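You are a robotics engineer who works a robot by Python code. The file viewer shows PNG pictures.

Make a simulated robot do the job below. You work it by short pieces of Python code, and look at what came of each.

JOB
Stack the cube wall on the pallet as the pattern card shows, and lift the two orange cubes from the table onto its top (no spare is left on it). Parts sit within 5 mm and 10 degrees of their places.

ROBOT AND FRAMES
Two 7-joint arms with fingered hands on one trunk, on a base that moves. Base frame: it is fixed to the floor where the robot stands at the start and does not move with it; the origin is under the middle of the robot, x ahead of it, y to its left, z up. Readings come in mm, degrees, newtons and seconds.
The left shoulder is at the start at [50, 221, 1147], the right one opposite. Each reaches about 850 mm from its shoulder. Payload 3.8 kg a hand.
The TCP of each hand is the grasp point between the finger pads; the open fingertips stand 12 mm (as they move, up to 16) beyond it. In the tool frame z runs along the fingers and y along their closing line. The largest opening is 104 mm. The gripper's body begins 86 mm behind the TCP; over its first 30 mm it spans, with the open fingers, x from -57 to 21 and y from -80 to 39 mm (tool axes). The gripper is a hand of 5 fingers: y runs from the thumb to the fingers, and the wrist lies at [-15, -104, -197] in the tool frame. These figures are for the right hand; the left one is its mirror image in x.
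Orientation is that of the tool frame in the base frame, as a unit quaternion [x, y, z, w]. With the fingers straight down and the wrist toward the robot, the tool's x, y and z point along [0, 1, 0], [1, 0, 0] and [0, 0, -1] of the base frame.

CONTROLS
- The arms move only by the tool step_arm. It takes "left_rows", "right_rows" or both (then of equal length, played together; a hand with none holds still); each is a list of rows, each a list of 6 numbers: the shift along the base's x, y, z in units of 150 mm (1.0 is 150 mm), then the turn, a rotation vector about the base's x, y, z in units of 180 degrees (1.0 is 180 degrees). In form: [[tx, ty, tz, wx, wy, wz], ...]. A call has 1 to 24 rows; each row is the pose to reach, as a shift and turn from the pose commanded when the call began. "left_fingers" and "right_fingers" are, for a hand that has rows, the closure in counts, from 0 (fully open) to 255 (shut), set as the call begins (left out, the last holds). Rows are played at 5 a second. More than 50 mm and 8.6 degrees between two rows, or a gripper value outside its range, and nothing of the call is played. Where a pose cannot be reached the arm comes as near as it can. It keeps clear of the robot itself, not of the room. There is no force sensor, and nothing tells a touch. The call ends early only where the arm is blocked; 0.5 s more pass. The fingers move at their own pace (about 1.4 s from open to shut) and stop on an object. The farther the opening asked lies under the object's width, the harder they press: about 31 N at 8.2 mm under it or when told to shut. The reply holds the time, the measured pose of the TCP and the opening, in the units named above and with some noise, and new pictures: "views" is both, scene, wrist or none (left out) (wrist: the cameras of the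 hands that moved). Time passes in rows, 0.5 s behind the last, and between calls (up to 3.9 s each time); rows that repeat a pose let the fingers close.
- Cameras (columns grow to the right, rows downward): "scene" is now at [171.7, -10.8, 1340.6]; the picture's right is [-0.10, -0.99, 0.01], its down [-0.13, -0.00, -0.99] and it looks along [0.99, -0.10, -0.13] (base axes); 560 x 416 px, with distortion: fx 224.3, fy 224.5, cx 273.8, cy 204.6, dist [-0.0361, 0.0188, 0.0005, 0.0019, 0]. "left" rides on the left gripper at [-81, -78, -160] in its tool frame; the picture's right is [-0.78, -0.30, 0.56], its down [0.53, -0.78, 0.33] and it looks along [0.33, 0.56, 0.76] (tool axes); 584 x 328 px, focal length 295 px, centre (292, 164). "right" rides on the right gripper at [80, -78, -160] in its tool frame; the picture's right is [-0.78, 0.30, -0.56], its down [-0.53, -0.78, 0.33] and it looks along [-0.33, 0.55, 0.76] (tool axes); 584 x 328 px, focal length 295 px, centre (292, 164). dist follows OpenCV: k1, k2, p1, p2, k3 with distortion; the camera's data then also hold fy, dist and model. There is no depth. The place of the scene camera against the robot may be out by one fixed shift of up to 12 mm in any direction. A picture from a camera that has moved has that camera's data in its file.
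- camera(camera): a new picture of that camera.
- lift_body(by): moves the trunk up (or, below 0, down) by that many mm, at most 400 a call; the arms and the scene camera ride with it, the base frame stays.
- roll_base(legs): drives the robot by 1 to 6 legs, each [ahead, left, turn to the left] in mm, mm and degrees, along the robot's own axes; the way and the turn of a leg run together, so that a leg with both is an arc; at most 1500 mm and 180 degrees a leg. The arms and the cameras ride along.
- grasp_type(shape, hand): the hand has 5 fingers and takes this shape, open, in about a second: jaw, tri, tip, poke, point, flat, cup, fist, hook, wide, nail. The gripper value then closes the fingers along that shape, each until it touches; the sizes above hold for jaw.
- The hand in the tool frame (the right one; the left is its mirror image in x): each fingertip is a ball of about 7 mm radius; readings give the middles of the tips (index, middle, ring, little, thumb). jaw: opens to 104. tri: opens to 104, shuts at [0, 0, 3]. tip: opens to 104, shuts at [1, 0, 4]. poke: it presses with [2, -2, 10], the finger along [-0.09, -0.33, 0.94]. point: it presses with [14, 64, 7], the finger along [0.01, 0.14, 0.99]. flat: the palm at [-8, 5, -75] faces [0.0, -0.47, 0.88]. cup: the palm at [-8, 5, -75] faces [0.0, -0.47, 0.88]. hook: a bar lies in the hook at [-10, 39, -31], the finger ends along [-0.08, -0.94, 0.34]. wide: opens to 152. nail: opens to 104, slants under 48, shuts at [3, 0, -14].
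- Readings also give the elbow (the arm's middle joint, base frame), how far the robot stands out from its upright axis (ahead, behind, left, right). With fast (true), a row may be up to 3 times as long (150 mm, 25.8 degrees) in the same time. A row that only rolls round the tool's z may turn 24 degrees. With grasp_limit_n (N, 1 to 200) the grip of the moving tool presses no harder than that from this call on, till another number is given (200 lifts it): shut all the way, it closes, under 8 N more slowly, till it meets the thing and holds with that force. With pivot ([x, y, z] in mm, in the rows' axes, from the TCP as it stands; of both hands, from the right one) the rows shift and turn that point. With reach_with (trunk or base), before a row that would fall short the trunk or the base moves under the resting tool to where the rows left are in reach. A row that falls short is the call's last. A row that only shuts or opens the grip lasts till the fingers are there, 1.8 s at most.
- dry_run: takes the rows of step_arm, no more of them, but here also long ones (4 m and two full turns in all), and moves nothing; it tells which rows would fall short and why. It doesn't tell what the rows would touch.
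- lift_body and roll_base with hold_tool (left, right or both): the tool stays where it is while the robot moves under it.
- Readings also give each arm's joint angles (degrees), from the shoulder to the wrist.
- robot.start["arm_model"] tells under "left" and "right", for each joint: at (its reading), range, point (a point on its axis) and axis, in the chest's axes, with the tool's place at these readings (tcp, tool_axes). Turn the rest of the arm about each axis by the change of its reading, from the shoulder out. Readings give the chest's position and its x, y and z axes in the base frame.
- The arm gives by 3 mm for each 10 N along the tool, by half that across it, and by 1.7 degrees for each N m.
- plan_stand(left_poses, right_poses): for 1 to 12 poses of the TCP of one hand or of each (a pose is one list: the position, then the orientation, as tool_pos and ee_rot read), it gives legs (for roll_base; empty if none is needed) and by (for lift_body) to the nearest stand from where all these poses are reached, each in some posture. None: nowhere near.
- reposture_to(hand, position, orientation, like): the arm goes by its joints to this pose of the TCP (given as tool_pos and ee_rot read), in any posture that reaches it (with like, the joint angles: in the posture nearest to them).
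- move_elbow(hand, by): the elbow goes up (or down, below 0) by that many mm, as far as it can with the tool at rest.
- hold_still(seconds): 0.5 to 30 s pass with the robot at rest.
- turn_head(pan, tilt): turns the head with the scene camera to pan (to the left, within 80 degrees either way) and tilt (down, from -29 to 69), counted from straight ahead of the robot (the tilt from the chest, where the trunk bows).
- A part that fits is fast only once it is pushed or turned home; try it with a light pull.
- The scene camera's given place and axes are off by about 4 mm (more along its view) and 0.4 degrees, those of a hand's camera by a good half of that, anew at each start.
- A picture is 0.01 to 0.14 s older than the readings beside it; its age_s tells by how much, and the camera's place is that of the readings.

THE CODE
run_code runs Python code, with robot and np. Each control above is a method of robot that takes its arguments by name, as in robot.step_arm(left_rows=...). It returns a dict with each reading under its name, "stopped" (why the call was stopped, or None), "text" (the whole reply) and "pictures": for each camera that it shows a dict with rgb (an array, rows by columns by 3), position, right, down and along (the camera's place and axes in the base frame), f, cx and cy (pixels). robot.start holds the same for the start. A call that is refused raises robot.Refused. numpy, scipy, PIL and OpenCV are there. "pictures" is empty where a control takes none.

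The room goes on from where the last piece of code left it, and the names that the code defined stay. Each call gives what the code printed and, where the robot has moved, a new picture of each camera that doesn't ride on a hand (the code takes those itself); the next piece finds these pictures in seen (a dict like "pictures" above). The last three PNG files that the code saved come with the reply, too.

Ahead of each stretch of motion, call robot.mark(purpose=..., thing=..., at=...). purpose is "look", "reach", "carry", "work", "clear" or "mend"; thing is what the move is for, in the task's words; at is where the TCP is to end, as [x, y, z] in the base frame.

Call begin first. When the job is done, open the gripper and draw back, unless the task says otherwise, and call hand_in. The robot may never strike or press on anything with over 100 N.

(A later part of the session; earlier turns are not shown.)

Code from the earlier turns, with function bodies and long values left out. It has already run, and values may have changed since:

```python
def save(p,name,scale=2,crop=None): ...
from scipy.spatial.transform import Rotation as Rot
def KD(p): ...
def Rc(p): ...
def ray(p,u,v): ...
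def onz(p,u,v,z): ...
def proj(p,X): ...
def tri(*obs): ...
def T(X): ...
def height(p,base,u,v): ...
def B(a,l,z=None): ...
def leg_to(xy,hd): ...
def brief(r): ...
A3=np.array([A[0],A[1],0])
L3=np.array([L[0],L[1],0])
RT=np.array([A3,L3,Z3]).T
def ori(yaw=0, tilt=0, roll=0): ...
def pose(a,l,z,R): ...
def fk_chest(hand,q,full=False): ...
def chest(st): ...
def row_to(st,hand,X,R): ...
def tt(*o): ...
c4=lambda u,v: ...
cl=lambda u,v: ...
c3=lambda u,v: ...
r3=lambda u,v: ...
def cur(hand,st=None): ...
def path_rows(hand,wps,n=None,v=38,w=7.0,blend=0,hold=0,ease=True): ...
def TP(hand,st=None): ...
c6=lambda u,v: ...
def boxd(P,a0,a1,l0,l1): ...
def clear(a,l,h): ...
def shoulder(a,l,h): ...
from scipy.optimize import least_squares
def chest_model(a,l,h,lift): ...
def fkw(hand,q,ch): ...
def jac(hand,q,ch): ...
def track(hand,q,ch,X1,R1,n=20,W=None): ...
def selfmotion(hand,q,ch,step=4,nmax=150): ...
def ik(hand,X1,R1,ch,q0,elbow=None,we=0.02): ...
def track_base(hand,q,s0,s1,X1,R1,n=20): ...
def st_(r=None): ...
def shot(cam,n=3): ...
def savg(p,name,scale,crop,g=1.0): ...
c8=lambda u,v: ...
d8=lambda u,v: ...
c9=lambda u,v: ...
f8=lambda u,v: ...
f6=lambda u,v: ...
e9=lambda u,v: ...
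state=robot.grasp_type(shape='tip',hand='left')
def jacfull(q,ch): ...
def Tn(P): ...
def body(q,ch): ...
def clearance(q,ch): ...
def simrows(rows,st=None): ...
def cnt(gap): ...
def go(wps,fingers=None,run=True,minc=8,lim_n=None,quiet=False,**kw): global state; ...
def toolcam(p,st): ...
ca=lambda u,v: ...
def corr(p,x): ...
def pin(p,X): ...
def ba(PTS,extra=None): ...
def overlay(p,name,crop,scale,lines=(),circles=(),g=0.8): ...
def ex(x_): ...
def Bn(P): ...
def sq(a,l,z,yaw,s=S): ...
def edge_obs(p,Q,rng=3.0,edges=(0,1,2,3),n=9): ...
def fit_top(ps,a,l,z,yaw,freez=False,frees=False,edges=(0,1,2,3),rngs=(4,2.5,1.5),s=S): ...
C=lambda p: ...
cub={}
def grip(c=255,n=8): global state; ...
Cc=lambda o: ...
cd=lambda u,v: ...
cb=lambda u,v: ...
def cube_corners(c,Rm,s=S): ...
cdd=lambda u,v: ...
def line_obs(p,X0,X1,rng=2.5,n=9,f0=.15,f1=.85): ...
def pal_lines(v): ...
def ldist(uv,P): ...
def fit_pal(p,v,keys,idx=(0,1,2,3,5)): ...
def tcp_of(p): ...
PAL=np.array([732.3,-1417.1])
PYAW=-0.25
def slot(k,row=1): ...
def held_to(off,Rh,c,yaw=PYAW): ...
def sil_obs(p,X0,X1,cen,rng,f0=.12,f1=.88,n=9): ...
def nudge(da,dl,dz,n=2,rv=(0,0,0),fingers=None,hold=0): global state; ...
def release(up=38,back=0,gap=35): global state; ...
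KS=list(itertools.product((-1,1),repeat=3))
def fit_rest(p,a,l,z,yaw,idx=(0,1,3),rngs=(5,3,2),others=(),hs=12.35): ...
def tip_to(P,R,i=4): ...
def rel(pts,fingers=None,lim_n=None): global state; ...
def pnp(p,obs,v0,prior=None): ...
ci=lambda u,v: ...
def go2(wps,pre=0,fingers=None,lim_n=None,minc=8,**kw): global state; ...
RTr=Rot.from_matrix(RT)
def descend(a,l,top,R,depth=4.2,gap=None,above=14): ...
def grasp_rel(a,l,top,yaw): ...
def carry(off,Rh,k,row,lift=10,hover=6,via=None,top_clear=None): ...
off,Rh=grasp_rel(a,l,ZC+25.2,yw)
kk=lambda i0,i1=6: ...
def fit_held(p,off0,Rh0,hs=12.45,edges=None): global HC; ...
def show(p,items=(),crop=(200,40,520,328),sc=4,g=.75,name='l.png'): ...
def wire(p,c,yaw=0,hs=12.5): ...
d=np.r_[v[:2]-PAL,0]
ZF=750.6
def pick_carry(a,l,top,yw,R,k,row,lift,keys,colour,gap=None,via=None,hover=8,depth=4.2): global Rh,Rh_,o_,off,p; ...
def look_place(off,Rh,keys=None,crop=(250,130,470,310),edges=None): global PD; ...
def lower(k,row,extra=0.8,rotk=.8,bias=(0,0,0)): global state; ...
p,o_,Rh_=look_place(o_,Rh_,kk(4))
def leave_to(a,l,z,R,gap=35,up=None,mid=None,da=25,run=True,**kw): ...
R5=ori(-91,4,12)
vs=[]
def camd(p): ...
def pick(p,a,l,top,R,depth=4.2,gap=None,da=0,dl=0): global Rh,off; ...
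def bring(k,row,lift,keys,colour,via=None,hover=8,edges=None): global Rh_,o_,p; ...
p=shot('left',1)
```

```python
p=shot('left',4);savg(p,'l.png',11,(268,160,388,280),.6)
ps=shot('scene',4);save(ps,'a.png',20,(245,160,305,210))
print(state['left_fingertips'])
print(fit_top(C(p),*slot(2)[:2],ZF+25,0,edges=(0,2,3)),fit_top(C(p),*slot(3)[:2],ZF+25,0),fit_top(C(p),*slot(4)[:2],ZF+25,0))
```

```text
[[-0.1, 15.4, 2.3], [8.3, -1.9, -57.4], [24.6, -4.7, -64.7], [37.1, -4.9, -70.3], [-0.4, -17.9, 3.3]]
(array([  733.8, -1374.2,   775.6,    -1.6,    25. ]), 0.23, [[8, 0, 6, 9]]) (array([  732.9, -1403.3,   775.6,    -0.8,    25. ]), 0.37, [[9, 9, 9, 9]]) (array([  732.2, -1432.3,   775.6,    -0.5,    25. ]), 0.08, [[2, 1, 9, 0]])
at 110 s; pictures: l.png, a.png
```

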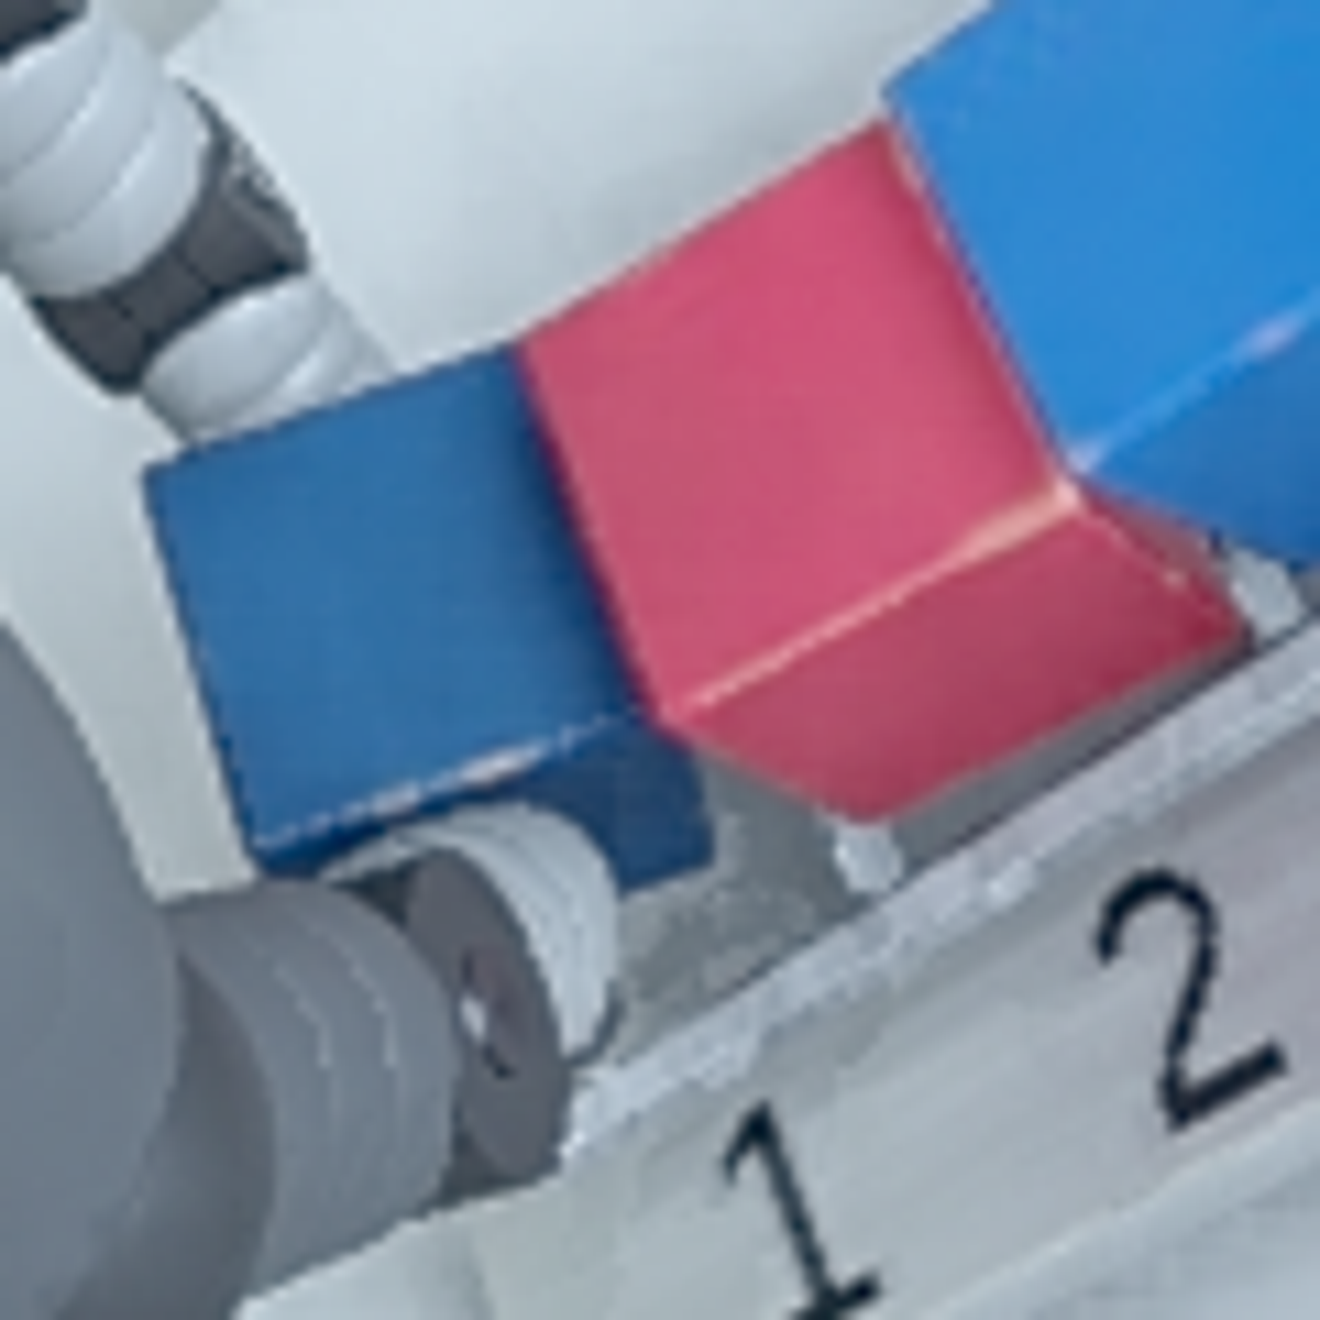

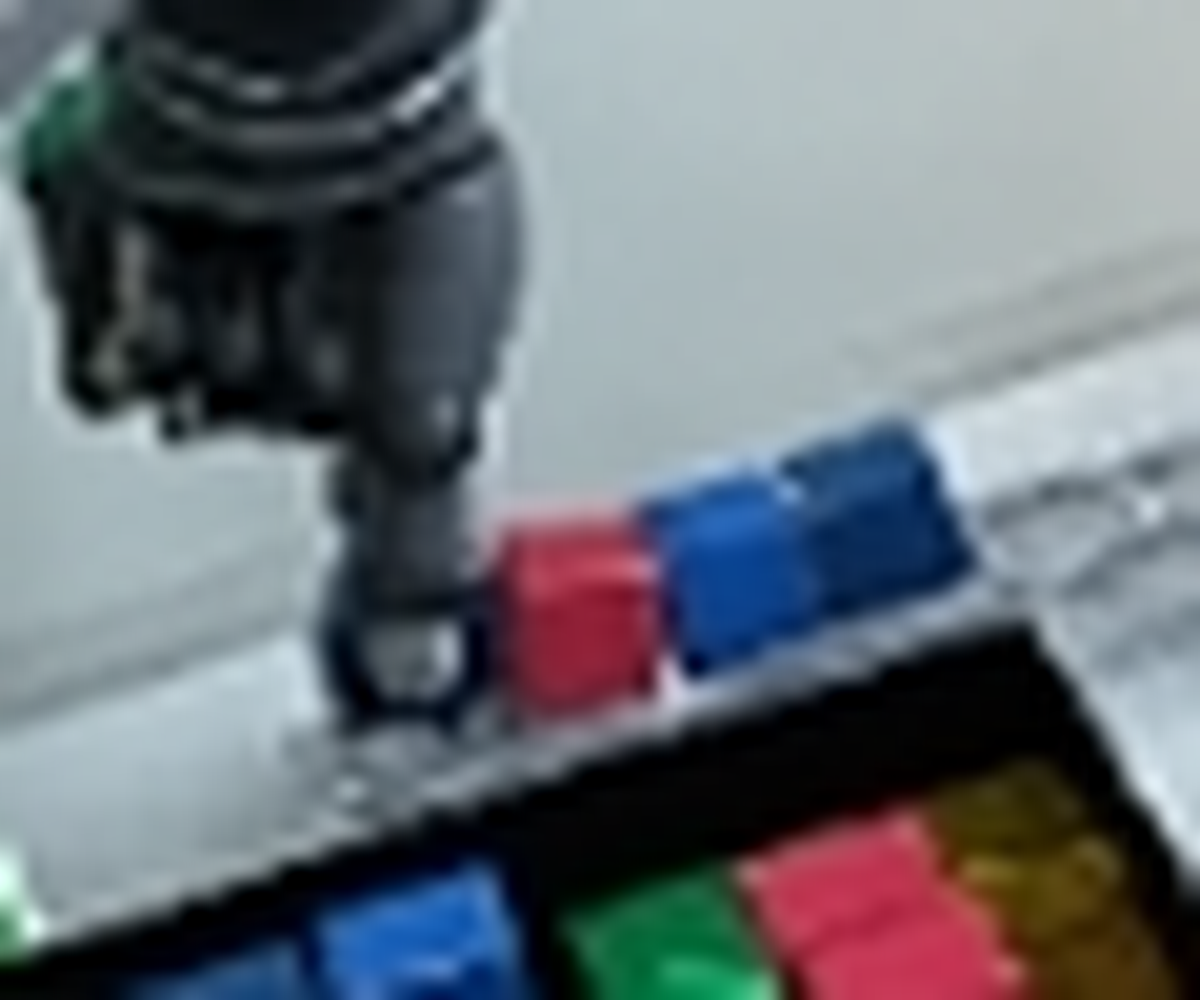

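```python
cq=lambda u,v:np.array([268+u/11-.5,160+v/11-.5])
pc=C(p);Xp,Rp_=tcp_of(p);print(T(Xp),Rp_.as_matrix().T@RT)
def pnp2(p,obs,v0,extra=None,lines=()):
    def f(v):
        Rm=RT@Rot.from_rotvec(np.radians(v[3:])).as_matrix();c=B(*v[:3]);W=lambda k:c+Rm@(np.array(k)*12.35)
        r=[pin(p,W(k))[0]-uv for k,uv in obs.items()]
        for k0,k1,pts in lines: r.append(ldist(pin(p,[W(k0),W(k1)]),pts))
        if extra: r.append(extra(v))
        return np.concatenate(r)
    r=least_squares(f,v0);return r.x,r.fun
v,e=pnp2(pc,{(1,1,1):cq(143,470),(-1,1,1):cq(252,855),(-1,-1,-1):cq(713,862)},[735,-1345,775,30,0,0],lambda v:[(v[0]-T(Xp)[0]+1)*.5],
   [((1,1,1),(1,-1,1),[cq(505,346)]),((-1,1,1),(-1,-1,1),[cq(630,714)]),((-1,-1,-1),(-1,1,-1),[cq(625,893)]),((-1,-1,-1),(-1,-1,1),[cq(693,748)])]);print(v,e)
Rm=Rot.from_rotvec(np.radians(v[3:])).as_matrix()
for k in KS: print(k,v[:3]+Rm@np.array(k)*12.5)
vr,e=pnp2(pc,{(1,1,1):cq(517,345),(1,-1,1):cq(885,118),(-1,-1,1):cq(1070,488),(-1,1,1):cq(668,722),(-1,1,-1):cq(868,828),(-1,-1,-1):cq(1252,635)},[733,-1372,764,5,0,0]);print(vr,e)
Rm=Rot.from_rotvec(np.radians(vr[3:])).as_matrix()
for k in KS: print(k,vr[:3]+Rm@np.array(k)*12.5)
```

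```text
[  735.9 -1346.2   779.4] [[-0.   1.   0.2]
 [ 1.  -0.   0.1]
 [ 0.1  0.2 -1. ]]
[  735.6 -1346.3   773.6    37.1    -1.4     0.6] [-0.3  0.1  0.1 -0.3  0.2  0.1 -0.3  0.4 -0.1 -0.1  0.4]
(-1, -1, -1) [  723.6 -1348.7   755.8]
(-1, -1, 1) [  723.1 -1363.8   775.8]
(-1, 1, -1) [  723.1 -1328.8   770.9]
(-1, 1, 1) [  722.7 -1343.9   790.8]
(1, -1, -1) [  748.6 -1348.7   756.5]
(1, -1, 1) [  748.1 -1363.7   776.4]
(1, 1, -1) [  748.1 -1328.7   771.5]
(1, 1, 1) [  747.7 -1343.8   791.5]
[  731.8 -1375.2   766.9    12.7     1.1     0.9] [ 0.4  0.   0.2 -0.2  0.1  0.2 -0.4  0.1  0.2  0.5 -0.5 -0.6]
(-1, -1, -1) [  719.2 -1384.9   752.2]
(-1, -1, 1) [  719.7 -1390.3   776.6]
(-1, 1, -1) [  718.9 -1360.5   757.7]
(-1, 1, 1) [  719.4 -1366.    782.1]
(1, -1, -1) [  744.2 -1384.4   751.8]
(1, -1, 1) [  744.7 -1389.9   776.1]
(1, 1, -1) [  743.9 -1360.    757.3]
(1, 1, 1) [  744.4 -1365.5   781.6]
at 110 s; pictures: none, as the robot has not moved
```

```python
X,R=cur('left');cW=B(*v[:3])-RT@camd(p)
# true pose: the fit turned back by 90 degrees about the closing line
Rw_=RTr*Rot.from_rotvec(np.radians(v[3:]))*Rot.from_euler('x',-90,degrees=True)
offN=R.inv().apply(cW-X);RhN=R.inv()*Rw_;print(offN,np.degrees((RTr.inv()*Rw_).as_rotvec()))
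def tilted_pose(deg,edge_l,edge_z,a_c,dtilt=0):
    Rc_=RTr*Rot.from_euler('y',-dtilt,degrees=True)*Rot.from_euler('x',deg,degrees=True)
    Rt=Rc_*RhN.inv();e=Rc_.apply([0,12.5,-12.5]);c=B(a_c,edge_l,edge_z)-e
    return c-Rt.apply(offN),Rt
for deg,dt in((-30,0),(-30,3),(-34,0),(-34,3),(-25,3)):
    Xt,Rt=tilted_pose(deg,-1329.5,ZF+8,732.6,dt)
    rows=path_rows('left',[(X+RT@[0,6,2],R),(Xt,Rt)],v=8,w=5,blend=4)
    print(deg,dt,T(Xt),len(rows),simrows(rows),robot.dry_run(left_rows=rows)['text'][:150].split('\n')[0])
```

```text
[-1.3 -0.7  5.6] [-52.9  -1.4  -0.6]
-30 0 [  733.  -1336.2   781.1] 7 ([(22, 'bottle', 'hand'), (34, 'panelA', 'cam'), (38, 'conv', 'elbow')], array([107.,  40., -75.,  18.,  29., -74.,  29.]), 16) every row is in reach
-30 3 [  731.9 -1336.2   781. ] 7 ([(22, 'bottle', 'hand'), (29, 'panelA', 'cam'), (38, 'conv', 'elbow')], array([105.,  45., -75.,  29.,  27., -77.,  34.]), 27) every row is in reach
-34 0 [  733.  -1334.6   781.5] 6 ([(22, 'bottle', 'hand'), (37, 'neck', 'hand'), (38, 'conv', 'elbow')], array([106.,  45., -73.,  25.,  31., -75.,  31.]), 23) every row is in reach
-34 3 [  731.8 -1334.6   781.5] 6 ([(22, 'bottle', 'hand'), (33, 'panelA', 'cam'), (37, 'neck', 'hand')], array([104.,  49., -73.,  35.,  29., -77.,  36.]), 33) every row is in reach
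-25 3 [  731.9 -1338.2   780.4] 8 ([(22, 'bottle', 'hand'), (23, 'panelA', 'wrist'), (38, 'conv', 'elbow')], array([107.,  34., -77.,  11.,  25., -72.,  30.]), 9) every row is in reach
at 110 s; pictures: scene
```

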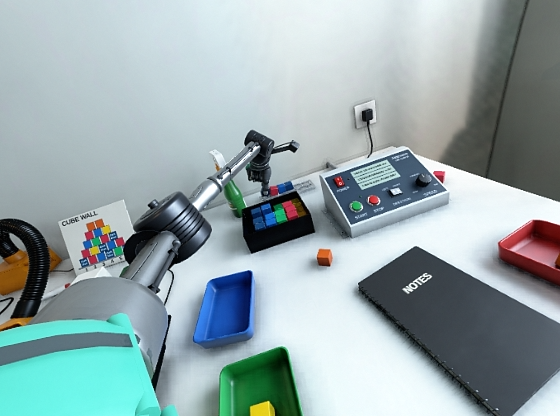

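```python
robot.mark(purpose='mend',thing='dark blue cube turned in the pinch',at=B(732.5,-1336,781).tolist())
Xt,Rt=tilted_pose(-30,-1329.5,ZF+7,732.6,1.5)
go2([(X+RT@[0,6,2],R),(Xt,Rt)],v=8,w=5,blend=4,hold=1)
p=shot('left',4);savg(p,'l.png',11,(268,160,388,280),.6);save(p,'b.png',2)
vp,e,_=fit_pal(C(p),[PAL[0],PAL[1],753,PYAW,30,33.25],kk(4)+[('f',i) for i in range(4)],idx=(0,1,2));print(vp[:3]-[*PAL,753],e,camd(p))
```

```text
rows 8 clear [(22, 'bottle', 'hand'), (32, 'panelA', 'cam'), (38, 'conv', 'elbow')] lim 20
stopped None | t 111.9 | TCP [  730.8 -1335.6   780.3] gap 22.3 | q [105.  44. -74.  26.  27. -76.  32.] elbow [  337. -1253.   950.] | base [ -188.3 -1185.2] -56.5 trunk [-74.0, 383.0]
   err [-1.6  0.7  0.2] rot err [-0.1 -0.1 -0.1] tips [-0.1, 15.4, 2.3] [-0.4, -17.9, 3.3]
[0.1 0.5 0.1] 0.36 [ 0.6 -0.9  0.5]
at 112 s; pictures: scene, l.png, b.png
```

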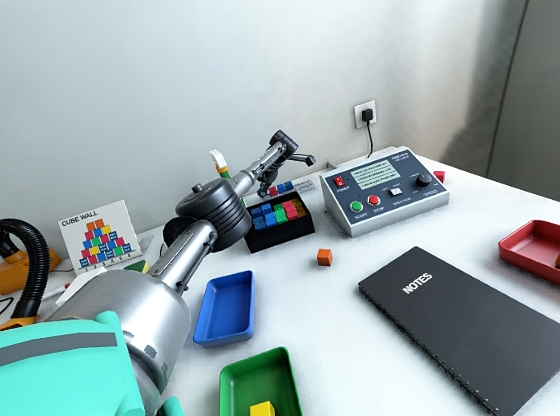

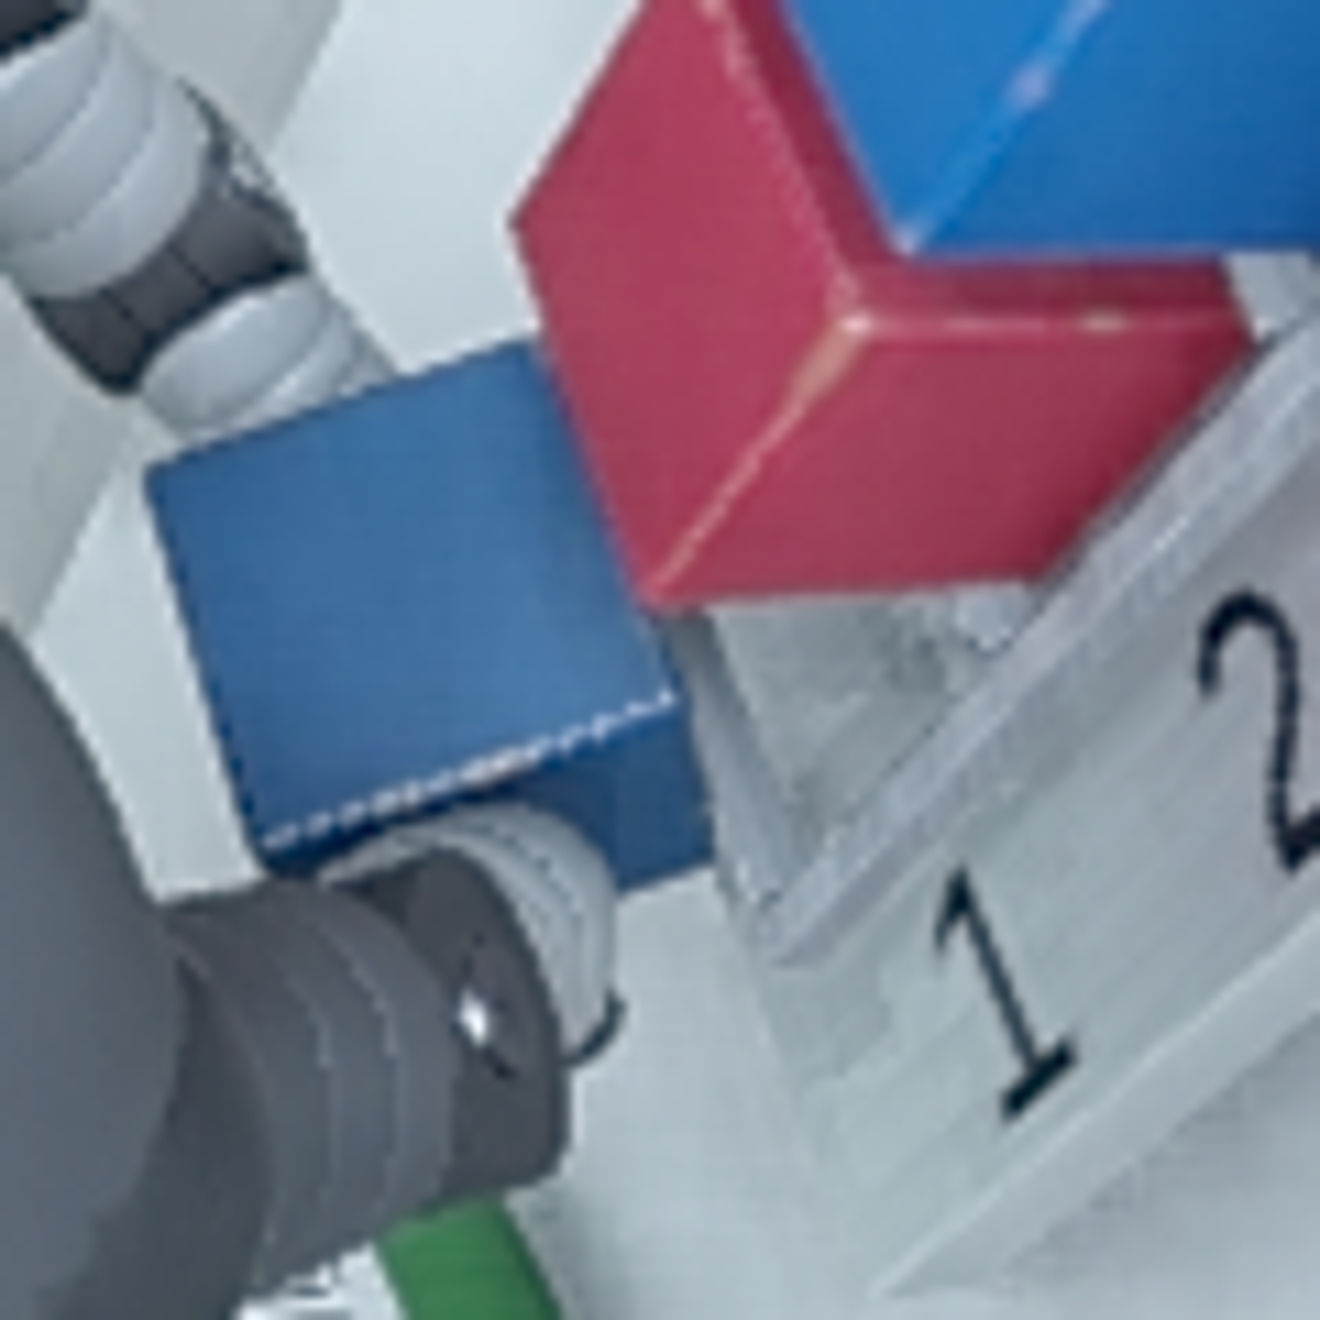

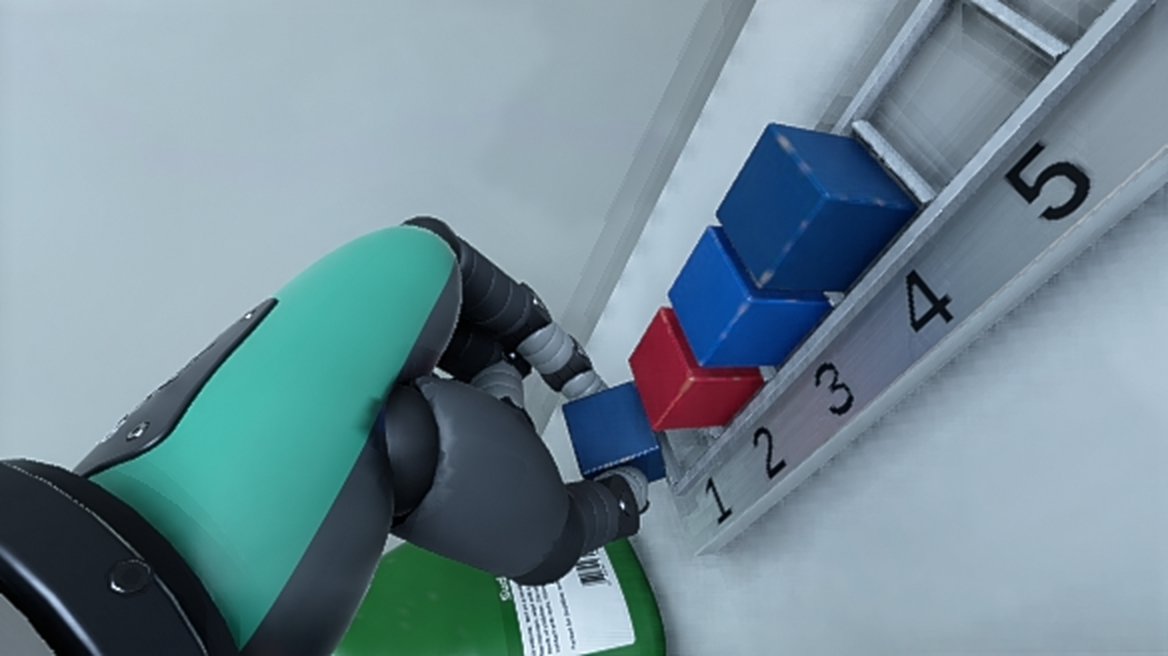

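```python
pc=C(p);Xp,Rp_=tcp_of(p);axc=T(Xp+Rp_.apply([-.25,-1.25,2.8]));print('axis',axc)
v2,e=pnp2(pc,{(1,1,1):cq(143,468),(-1,1,1):cq(252,853),(-1,-1,1):cq(684,697),(-1,-1,-1):cq(714,860)},[732,-1335,775,60,0,0],lambda v:[(v[0]-axc[0])*.7],
   [((1,1,1),(1,-1,1),[cq(525,337)]),((-1,-1,-1),(-1,1,-1),[cq(625,893)])]);print(v2,e)
Rm=Rot.from_rotvec(np.radians(v2[3:])).as_matrix()
e0=v2[:3]+Rm@np.array([-1,-1,-1])*12.5;e1=v2[:3]+Rm@np.array([1,-1,-1])*12.5;print(e0,e1)
vr,e=pnp2(pc,{(1,1,1):cq(510,225),(-1,-1,1):cq(858,320),(-1,1,1):cq(645,610)},[732,-1372,763,0,0,0],lambda v:[(v[2]-ZF-12.5)*2,*(v[3:]*.3)]);print('red',vr,e)
```

```text
axis [  730.3 -1335.    778.3]
[  730.8 -1335.    775.8    60.2    -1.5     0.6] [-0.3 -0.   0.2 -0.2  0.1  0.3  0.2  0.2 -0.3 -0.1  0.3]
[  718.8 -1330.3   758.4] [  743.8 -1330.4   759.1]
red [  732.8 -1371.2   763.2     0.8     0.4     0.2] [ 0.   0.4 -0.   0.3  0.1 -0.7  0.1  0.2  0.1  0.1]
at 112 s; pictures: none, as the robot has not moved
```

```python
robot.mark(purpose='mend',thing='dark blue cube, set it flat in pocket 1',at=B(732.1,-1344,766).tolist())
b=np.array([1.3,0.6,-8.6])
rel([(1.3,.6,-4),b,b+(0,-1,-.8),b+(0,-3.4,-1.7),b+(0,-6.5,-3.3),b+(0,-9.2,-5.4)],lim_n=5)
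p=shot('left',4);savg(p,'l.png',11,(268,160,388,280),.6)
ps=shot('scene',4);save(ps,'a.png',16,(245,160,305,210))
```

```text
stopped None | t 113.8 | TCP [  731.7 -1342.9   767. ] gap 16.6 | q [106.  36. -70.  12.  24. -70.  30.] elbow [  325. -1288.   952.] | base [ -188.3 -1185.2] -56.5 trunk [-74.0, 383.0]
   thumb [  716.4 -1341.1   763.7] [-0.1, -15.5, 2.7] index [  746.  -1341.2   763.8]
at 114 s; pictures: scene, l.png, a.png
```

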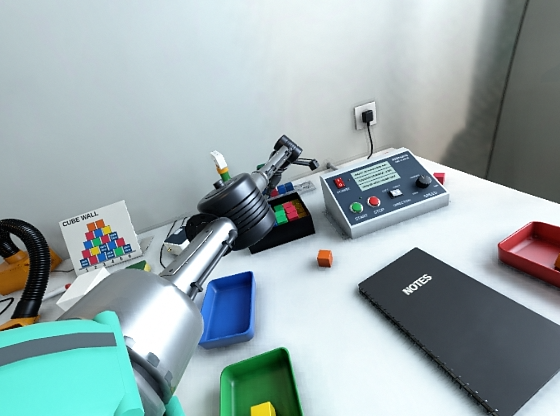

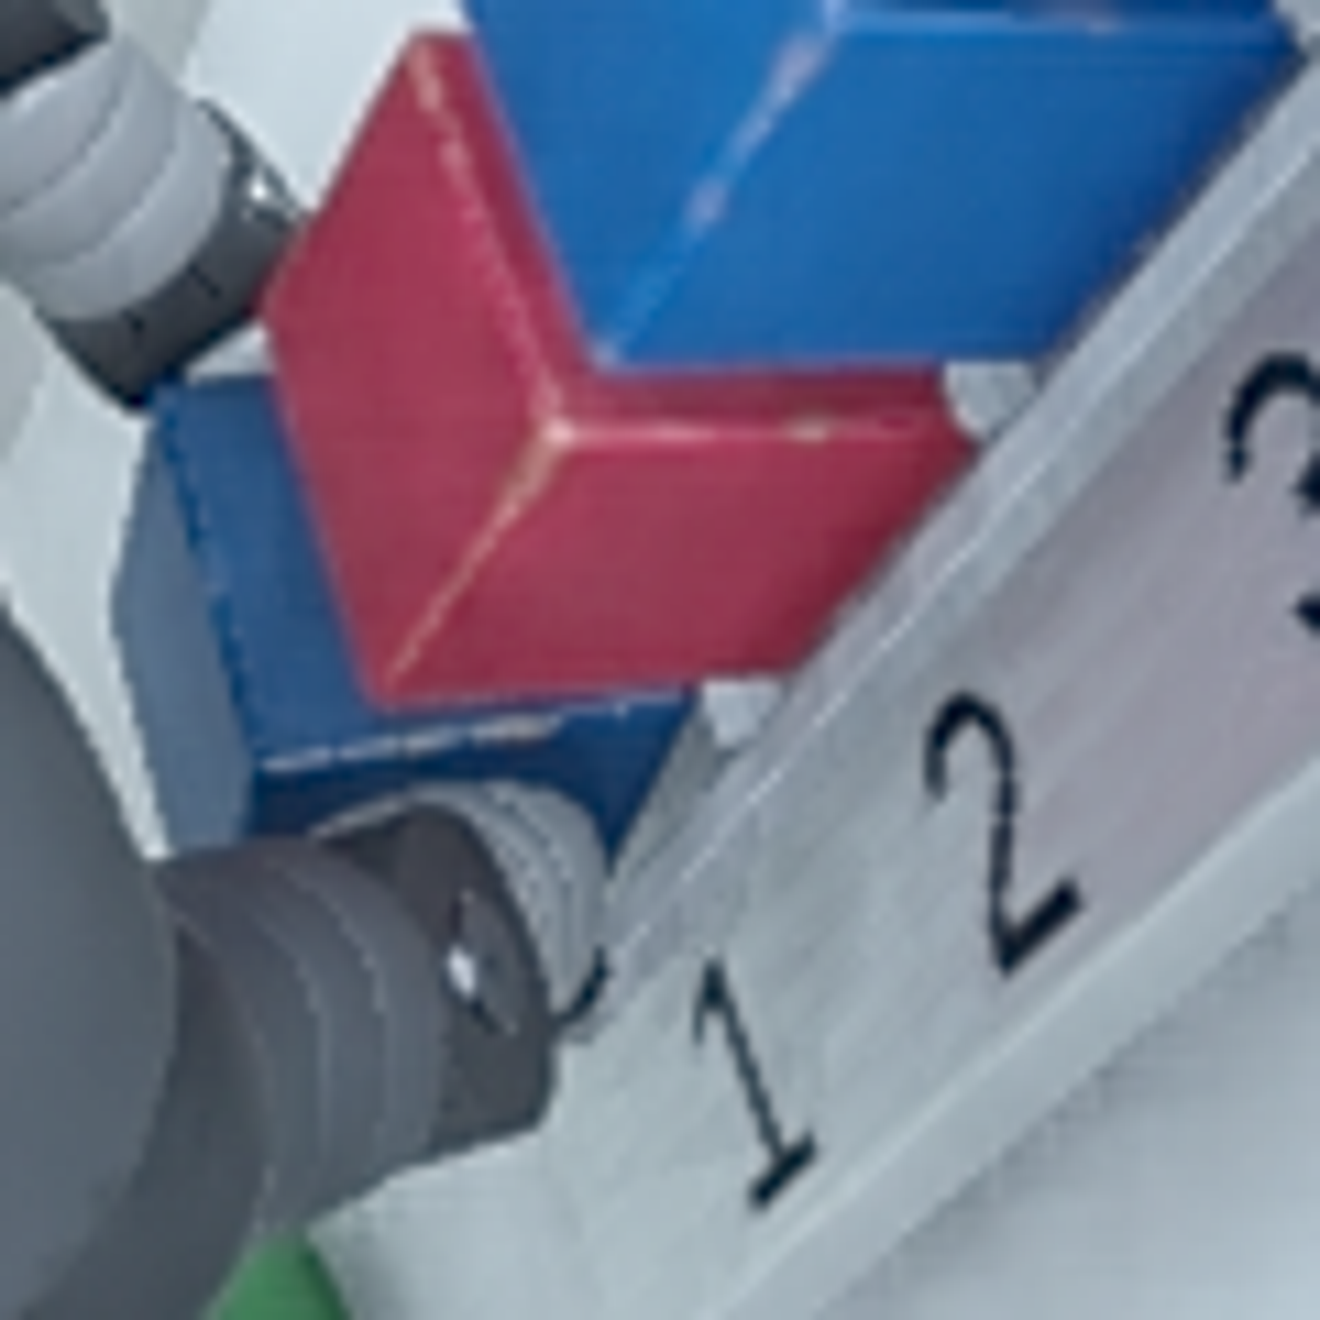

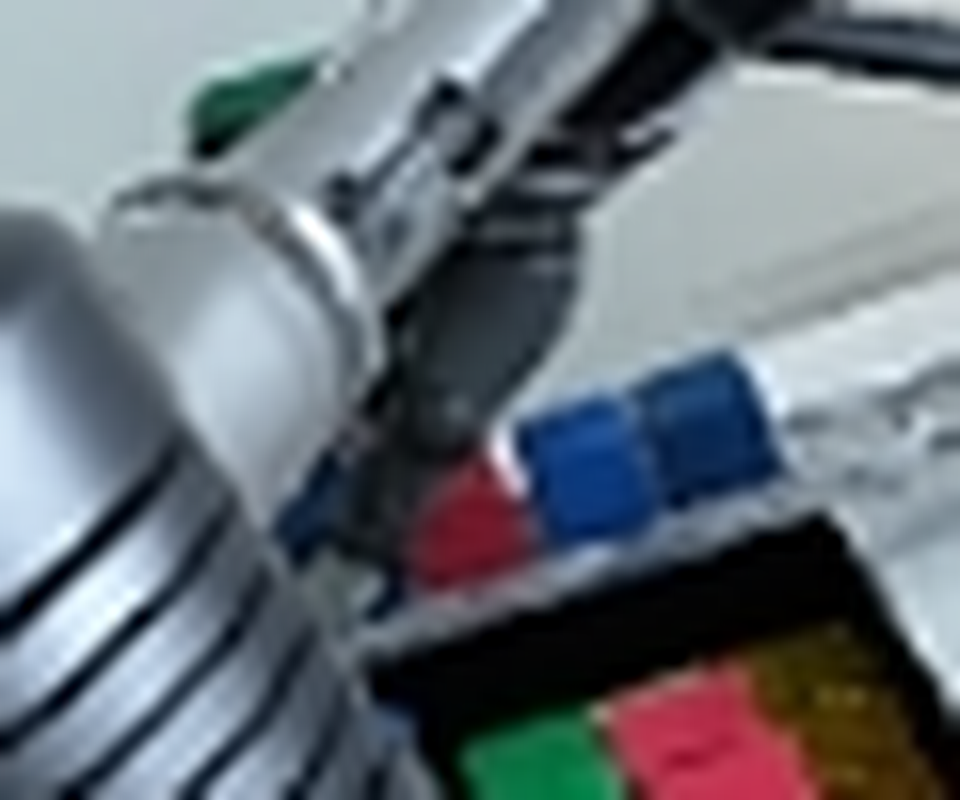

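```python
pc=C(p);Xp,Rp_=tcp_of(p);axc=T(Xp+Rp_.apply([-.25,-.5,2.8]));print('axis',axc,camd(p))
v3,e=pnp2(pc,{(1,-1,1):cq(160,392),(-1,-1,1):cq(252,770),(1,1,1):cq(110,605)},[732,-1340,765,-10,0,0],lambda v:[(v[0]-axc[0])*.7],
   [((-1,-1,1),(-1,-1,-1),[cq(640,703)]),((-1,-1,-1),(-1,1,-1),[cq(690,715),cq(615,858)]),((1,-1,1),(1,-1,-1),[cq(268,372)]),((1,1,1),(-1,1,1),[cq(165,850)])]);print(v3,e)
Rm=Rot.from_rotvec(np.radians(v3[3:])).as_matrix()
for k in KS: print(k,v3[:3]+Rm@np.array(k)*12.5)
vr,e=pnp2(pc,{(1,1,1):cq(258,312),(1,-1,1):cq(415,32),(-1,-1,1):cq(560,432),(-1,1,1):cq(375,712)},[732,-1372,763,0,0,0],lambda v:[(v[2]-ZF-12.5)*2,*(v[3:]*.3)]);print('red',vr,e)
```

```text
axis [  731.6 -1342.9   766.1] [ 0.2 -1.4  1.6]
[  731.9 -1344.1   767.3   -10.3     0.9     0.4] [-0.4 -0.6  0.4 -0.   0.   0.3  0.7  0.4 -0.1 -0.1 -0.3  0.2]
(-1, -1, -1) [  719.3 -1358.7   757.4]
(-1, -1, 1) [  719.7 -1354.3   782. ]
(-1, 1, -1) [  719.1 -1334.1   753. ]
(-1, 1, 1) [  719.5 -1329.7   777.6]
(1, -1, -1) [  744.3 -1358.6   757. ]
(1, -1, 1) [  744.7 -1354.1   781.6]
(1, 1, -1) [  744.1 -1334.    752.6]
(1, 1, 1) [  744.5 -1329.5   777.2]
red [  733.7 -1370.3   763.3     1.1    -0.1    -0.1] [ 0.2  0.6  0.1  0.6  0.   0.1  0.2 -1.3  0.4  0.3 -0.  -0. ]
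at 114 s; pictures: none, as the robot has not moved
```

```python
X,R=cur('left');a0,l0,z0=T(X)
robot.mark(purpose='clear',thing='dark blue cube in pocket 1',at=B(705,-1350,825).tolist())
go2([(B(a0,l0-4,z0+12),R),(B(a0-2,l0-6,z0+30),ori(0,5,27)),(B(705,-1350,825),ori(0,5,8))],pre=2,fingers=cnt(36),v=18,w=6,blend=8,hold=1)
p=shot('left',4)
def pal_shift(p,keys,z=True):
    v,e,_=fit_pal(C(p),[PAL[0],PAL[1],753,PYAW,30,33.25],keys,idx=(0,1,2) if z else (0,1));return v[:3]-[*PAL,753]
d=pal_shift(p,kk(4));print(d)
overlay(C(p),'l.png',(280,110,460,260),7,sum([wire(C(p),slot(k)+d) for k in(1,2,3,4)],[]),g=.7)
savg(p,'b.png',7,(280,110,460,260),.7)
```

```text
rows 10 clear [(27, 'bottle', 'hand'), (28, 'panelA', 'wrist'), (33, 'table', 'hand')] lim -41
left hand would fall short: row 3 (row 3: the arm is stretched; short by 9.0 mm and 0.0 degrees; another posture of the arm reaches the last pose; with reach_with the robot looks for a place from which the rows are in reach)
left fingertips at the last pose, as now bent (base frame): [[1674.0, -501.0, 822.0], [1655.0, -512.0, 883.0], [1644.0, -500.0, 891.0], [1636.0, -492.0, 897.0], [1647.0, -516.0, 820.0]]
Traceback (most recent call last):
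  File "code77", line 4, in <module>
    go2([(B(a0,l0-4,z0+12),R),(B(a0-2,l0-6,z0+30),ori(0,5,27)),(B(705,-1350,825),ori(0,5,8))],pre=2,fingers=cnt(36),v=18,w=6,blend=8,hold=1)
    ~~~^^^^^^^^^^^^^^^^^^^^^^^^^^^^^^^^^^^^^^^^^^^^^^^^^^^^^^^^^^^^^^^^^^^^^^^^^^^^^^^^^^^^^^^^^^^^^^^^^^^^^^^^^^^^^^^^^^^^^^^^^^^^^^^^^^^^^
  File "code60", line 9, in go2
    if not d.startswith('every row'): print(d);raise RuntimeError('reach')
                                               ^^^^^^^^^^^^^^^^^^^^^^^^^^^
RuntimeError: reach
at 114 s; pictures: scene
```

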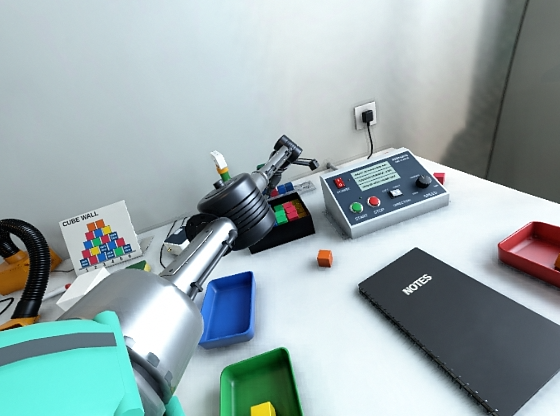

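```python
go2([(B(a0,l0,z0+12),Rot.from_rotvec(A3*np.radians(-5))*R),(B(a0-1,l0,z0+30),ori(0,5,22)),(B(705,-1350,825),ori(0,5,8))],pre=2,fingers=cnt(36),v=18,w=6,blend=8,hold=1)
p=shot('left',4)
def pal_shift(p,keys,z=True):
    v,e,_=fit_pal(C(p),[PAL[0],PAL[1],753,PYAW,30,33.25],keys,idx=(0,1,2) if z else (0,1));return v[:3]-[*PAL,753]
d=pal_shift(p,kk(4));print(d)
overlay(C(p),'l.png',(280,110,460,260),7,sum([wire(C(p),slot(k)+d) for k in(1,2,3,4)],[]),g=.7)
savg(p,'b.png',7,(280,110,460,260),.7)
```

```text
rows 9 clear [(27, 'bottle', 'hand'), (28, 'panelA', 'wrist'), (29, 'conv', 'elbow')] lim 10
stopped None | t 116.7 | TCP [  705.8 -1350.6   825.4] gap 34.9 | q [101.  66. -64.  61.  42. -79.  47.] elbow [  355. -1139.   952.] | base [ -188.3 -1185.2] -56.5 trunk [-74.0, 383.0]
   err [ 0.8 -0.6  0.4] rot err [ 0.1 -0.2 -0. ] tips [-0.7, 25.1, 3.8] [0.7, -26.1, 3.3]
[-0.5  2.   0.1]
at 117 s; pictures: scene, l.png, b.png
```

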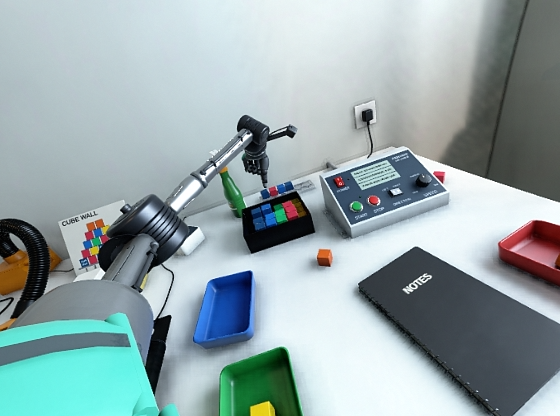

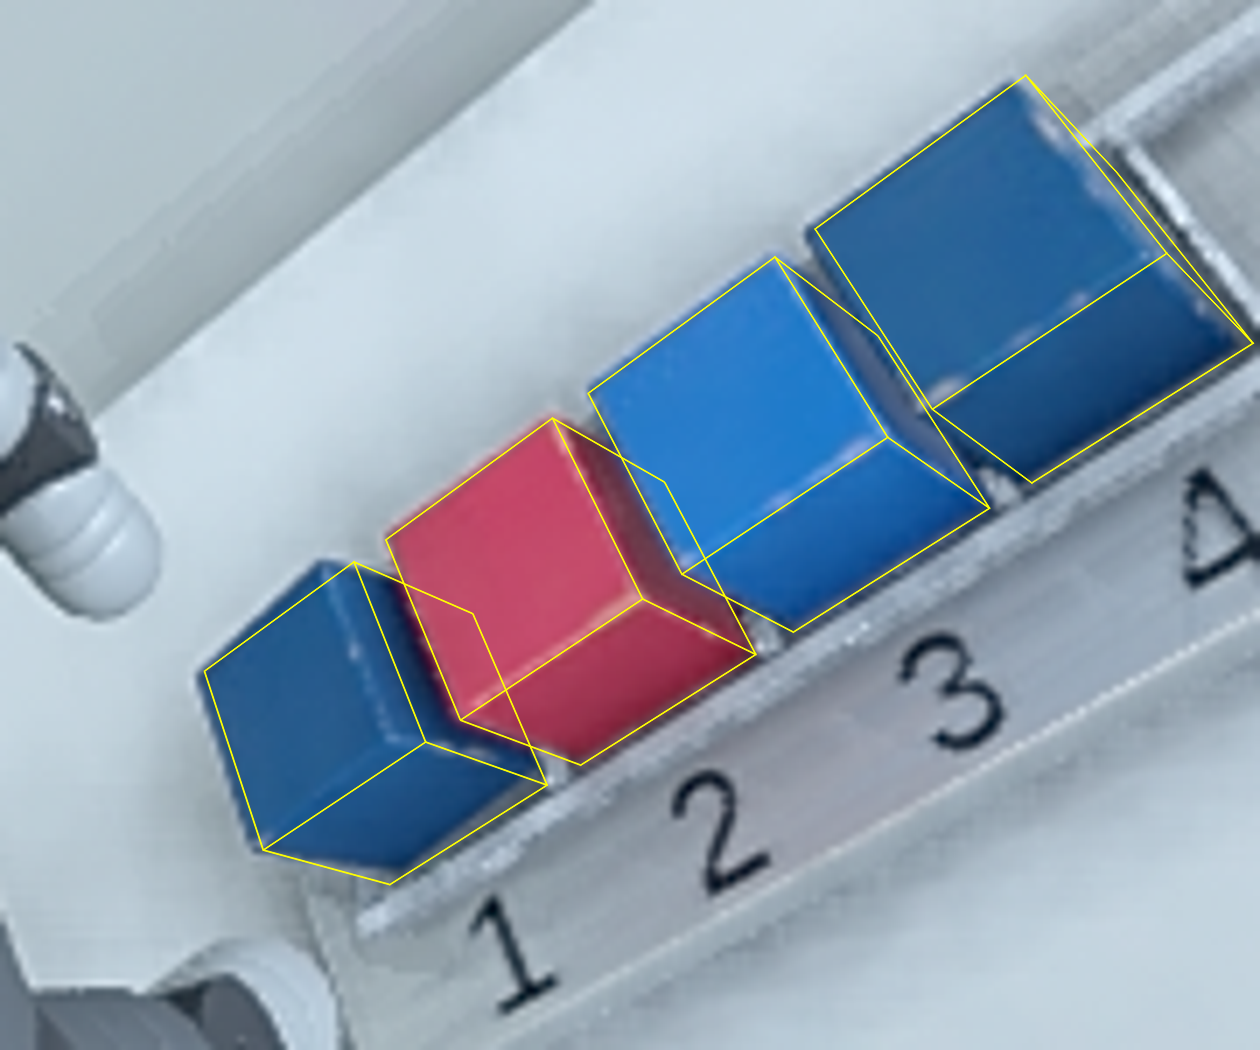

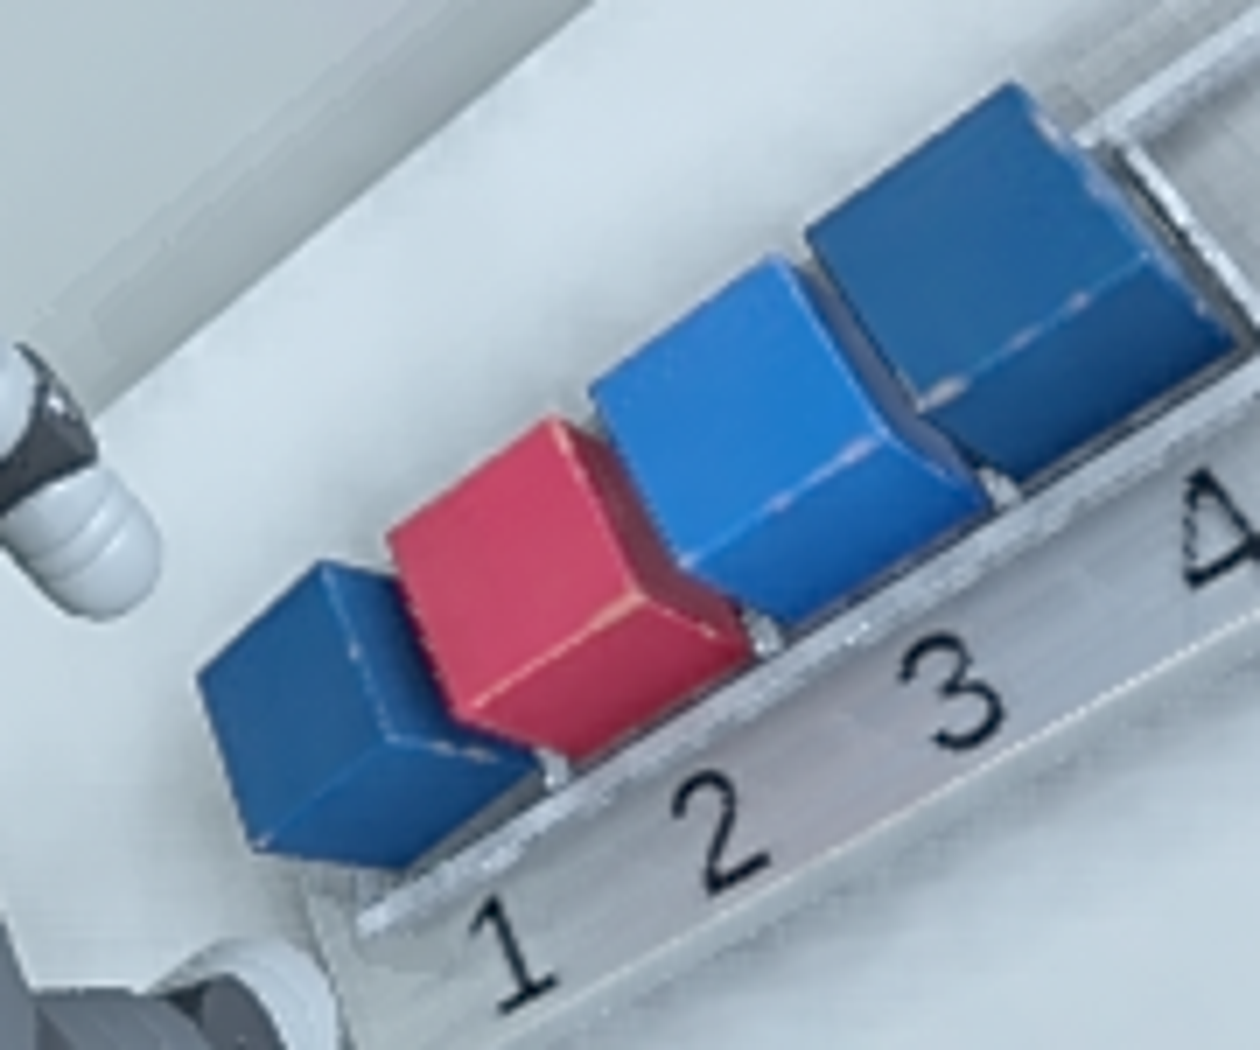

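```python
cr=lambda u,v:np.array([280+u/7-.5,110+v/7-.5])
v4,e=pnp2(C(p),{(1,1,1):cr(196,680),(1,-1,1):cr(321,558),(-1,-1,1):cr(390,741),(-1,1,1):cr(252,852),(-1,1,-1):cr(397,872),(-1,-1,-1):cr(544,762)},[732,-1341,764,-7,0,0],
  lambda v:[(v[2]+(Rot.from_rotvec(np.radians(v[3:])).apply([0,12.5,-12.5]))[2]-ZF)*2]);print(v4,e)
Rm=Rot.from_rotvec(np.radians(v4[3:])).as_matrix()
for k in KS[:4]: print(k,v4[:3]+Rm@np.array(k)*12.5-d)
print(camd(p))
for k in(2,3,4):
    print(k,fit_top(C(p),*(slot(k)+d)[:2],ZF+25,0)[0][[0,1,3]]-[*(slot(k)+d)[:2],0])
```

```text
[  732.7 -1340.1   764.9    -8.8     0.      0.6] [-0.  -0.4 -0.   0.5  0.2 -0.4  0.4  0.   0.6 -0.1 -1.   0.4  0.1]
(-1, -1, -1) [  720.9 -1356.4   754.4]
(-1, -1, 1) [  720.9 -1352.6   779.1]
(-1, 1, -1) [  720.6 -1331.7   750.6]
(-1, 1, 1) [  720.6 -1327.9   775.3]
[ 0.5 -0.2  0.1]
2 [ 0.3 -0.3 -1.8]
3 [ 0.1 -0.4 -0.2]
4 [-0.3  0.4  2.1]
at 117 s; pictures: none, as the robot has not moved
```

```python
robot.mark(purpose='mend',thing='dark blue cube resting on a rib of pocket 1',at=B(732.3,-1337,773).tolist())
Rm_=ori(0,4,4)
go2([(B(732.2,-1339.6,800),Rm_),(B(732.2,-1339.6,773),Rm_)],v=14,blend=8,hold=0)
p=shot('left',2);savg(p,'b.png',7,(260,150,420,290),.7)
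rel([(0,0,0),(0,0,0),(0,1.5,.7),(0,3.3,.7),(0,3.3,-1.2)],fingers=255,lim_n=8)
p=shot('left',2);savg(p,'l.png',7,(260,150,420,290),.7)
```

```text
rows 6 clear [(14, 'bottle', 'hand'), (22, 'conv', 'elbow'), (25, 'neck', 'hand')] lim 38
stopped None | t 118.4 | TCP [  732.5 -1339.7   771. ] gap 34.9 | q [ 96.  64. -62.  51.  46. -68.  44.] elbow [  350. -1144.   937.] | base [ -188.3 -1185.2] -56.5 trunk [-74.0, 383.0]
   err [ 0.3 -0.1 -2. ] rot err [ 0.3  0.2 -0.1] tips [-0.7, 25.1, 3.8] [0.7, -26.1, 3.3]
stopped None | t 120.3 | TCP [  732.5 -1335.8   770.9] gap 23.0 | q [ 95.  65. -62.  52.  46. -68.  44.] elbow [  350. -1139.   939.] | base [ -188.3 -1185.2] -56.5 trunk [-74.0, 383.0]
   thumb [  712.6 -1335.5   766.4] [0.0, -20.1, 3.2] index [  749.4 -1335.6   768.2]
at 120 s; pictures: scene, b.png, l.png
```

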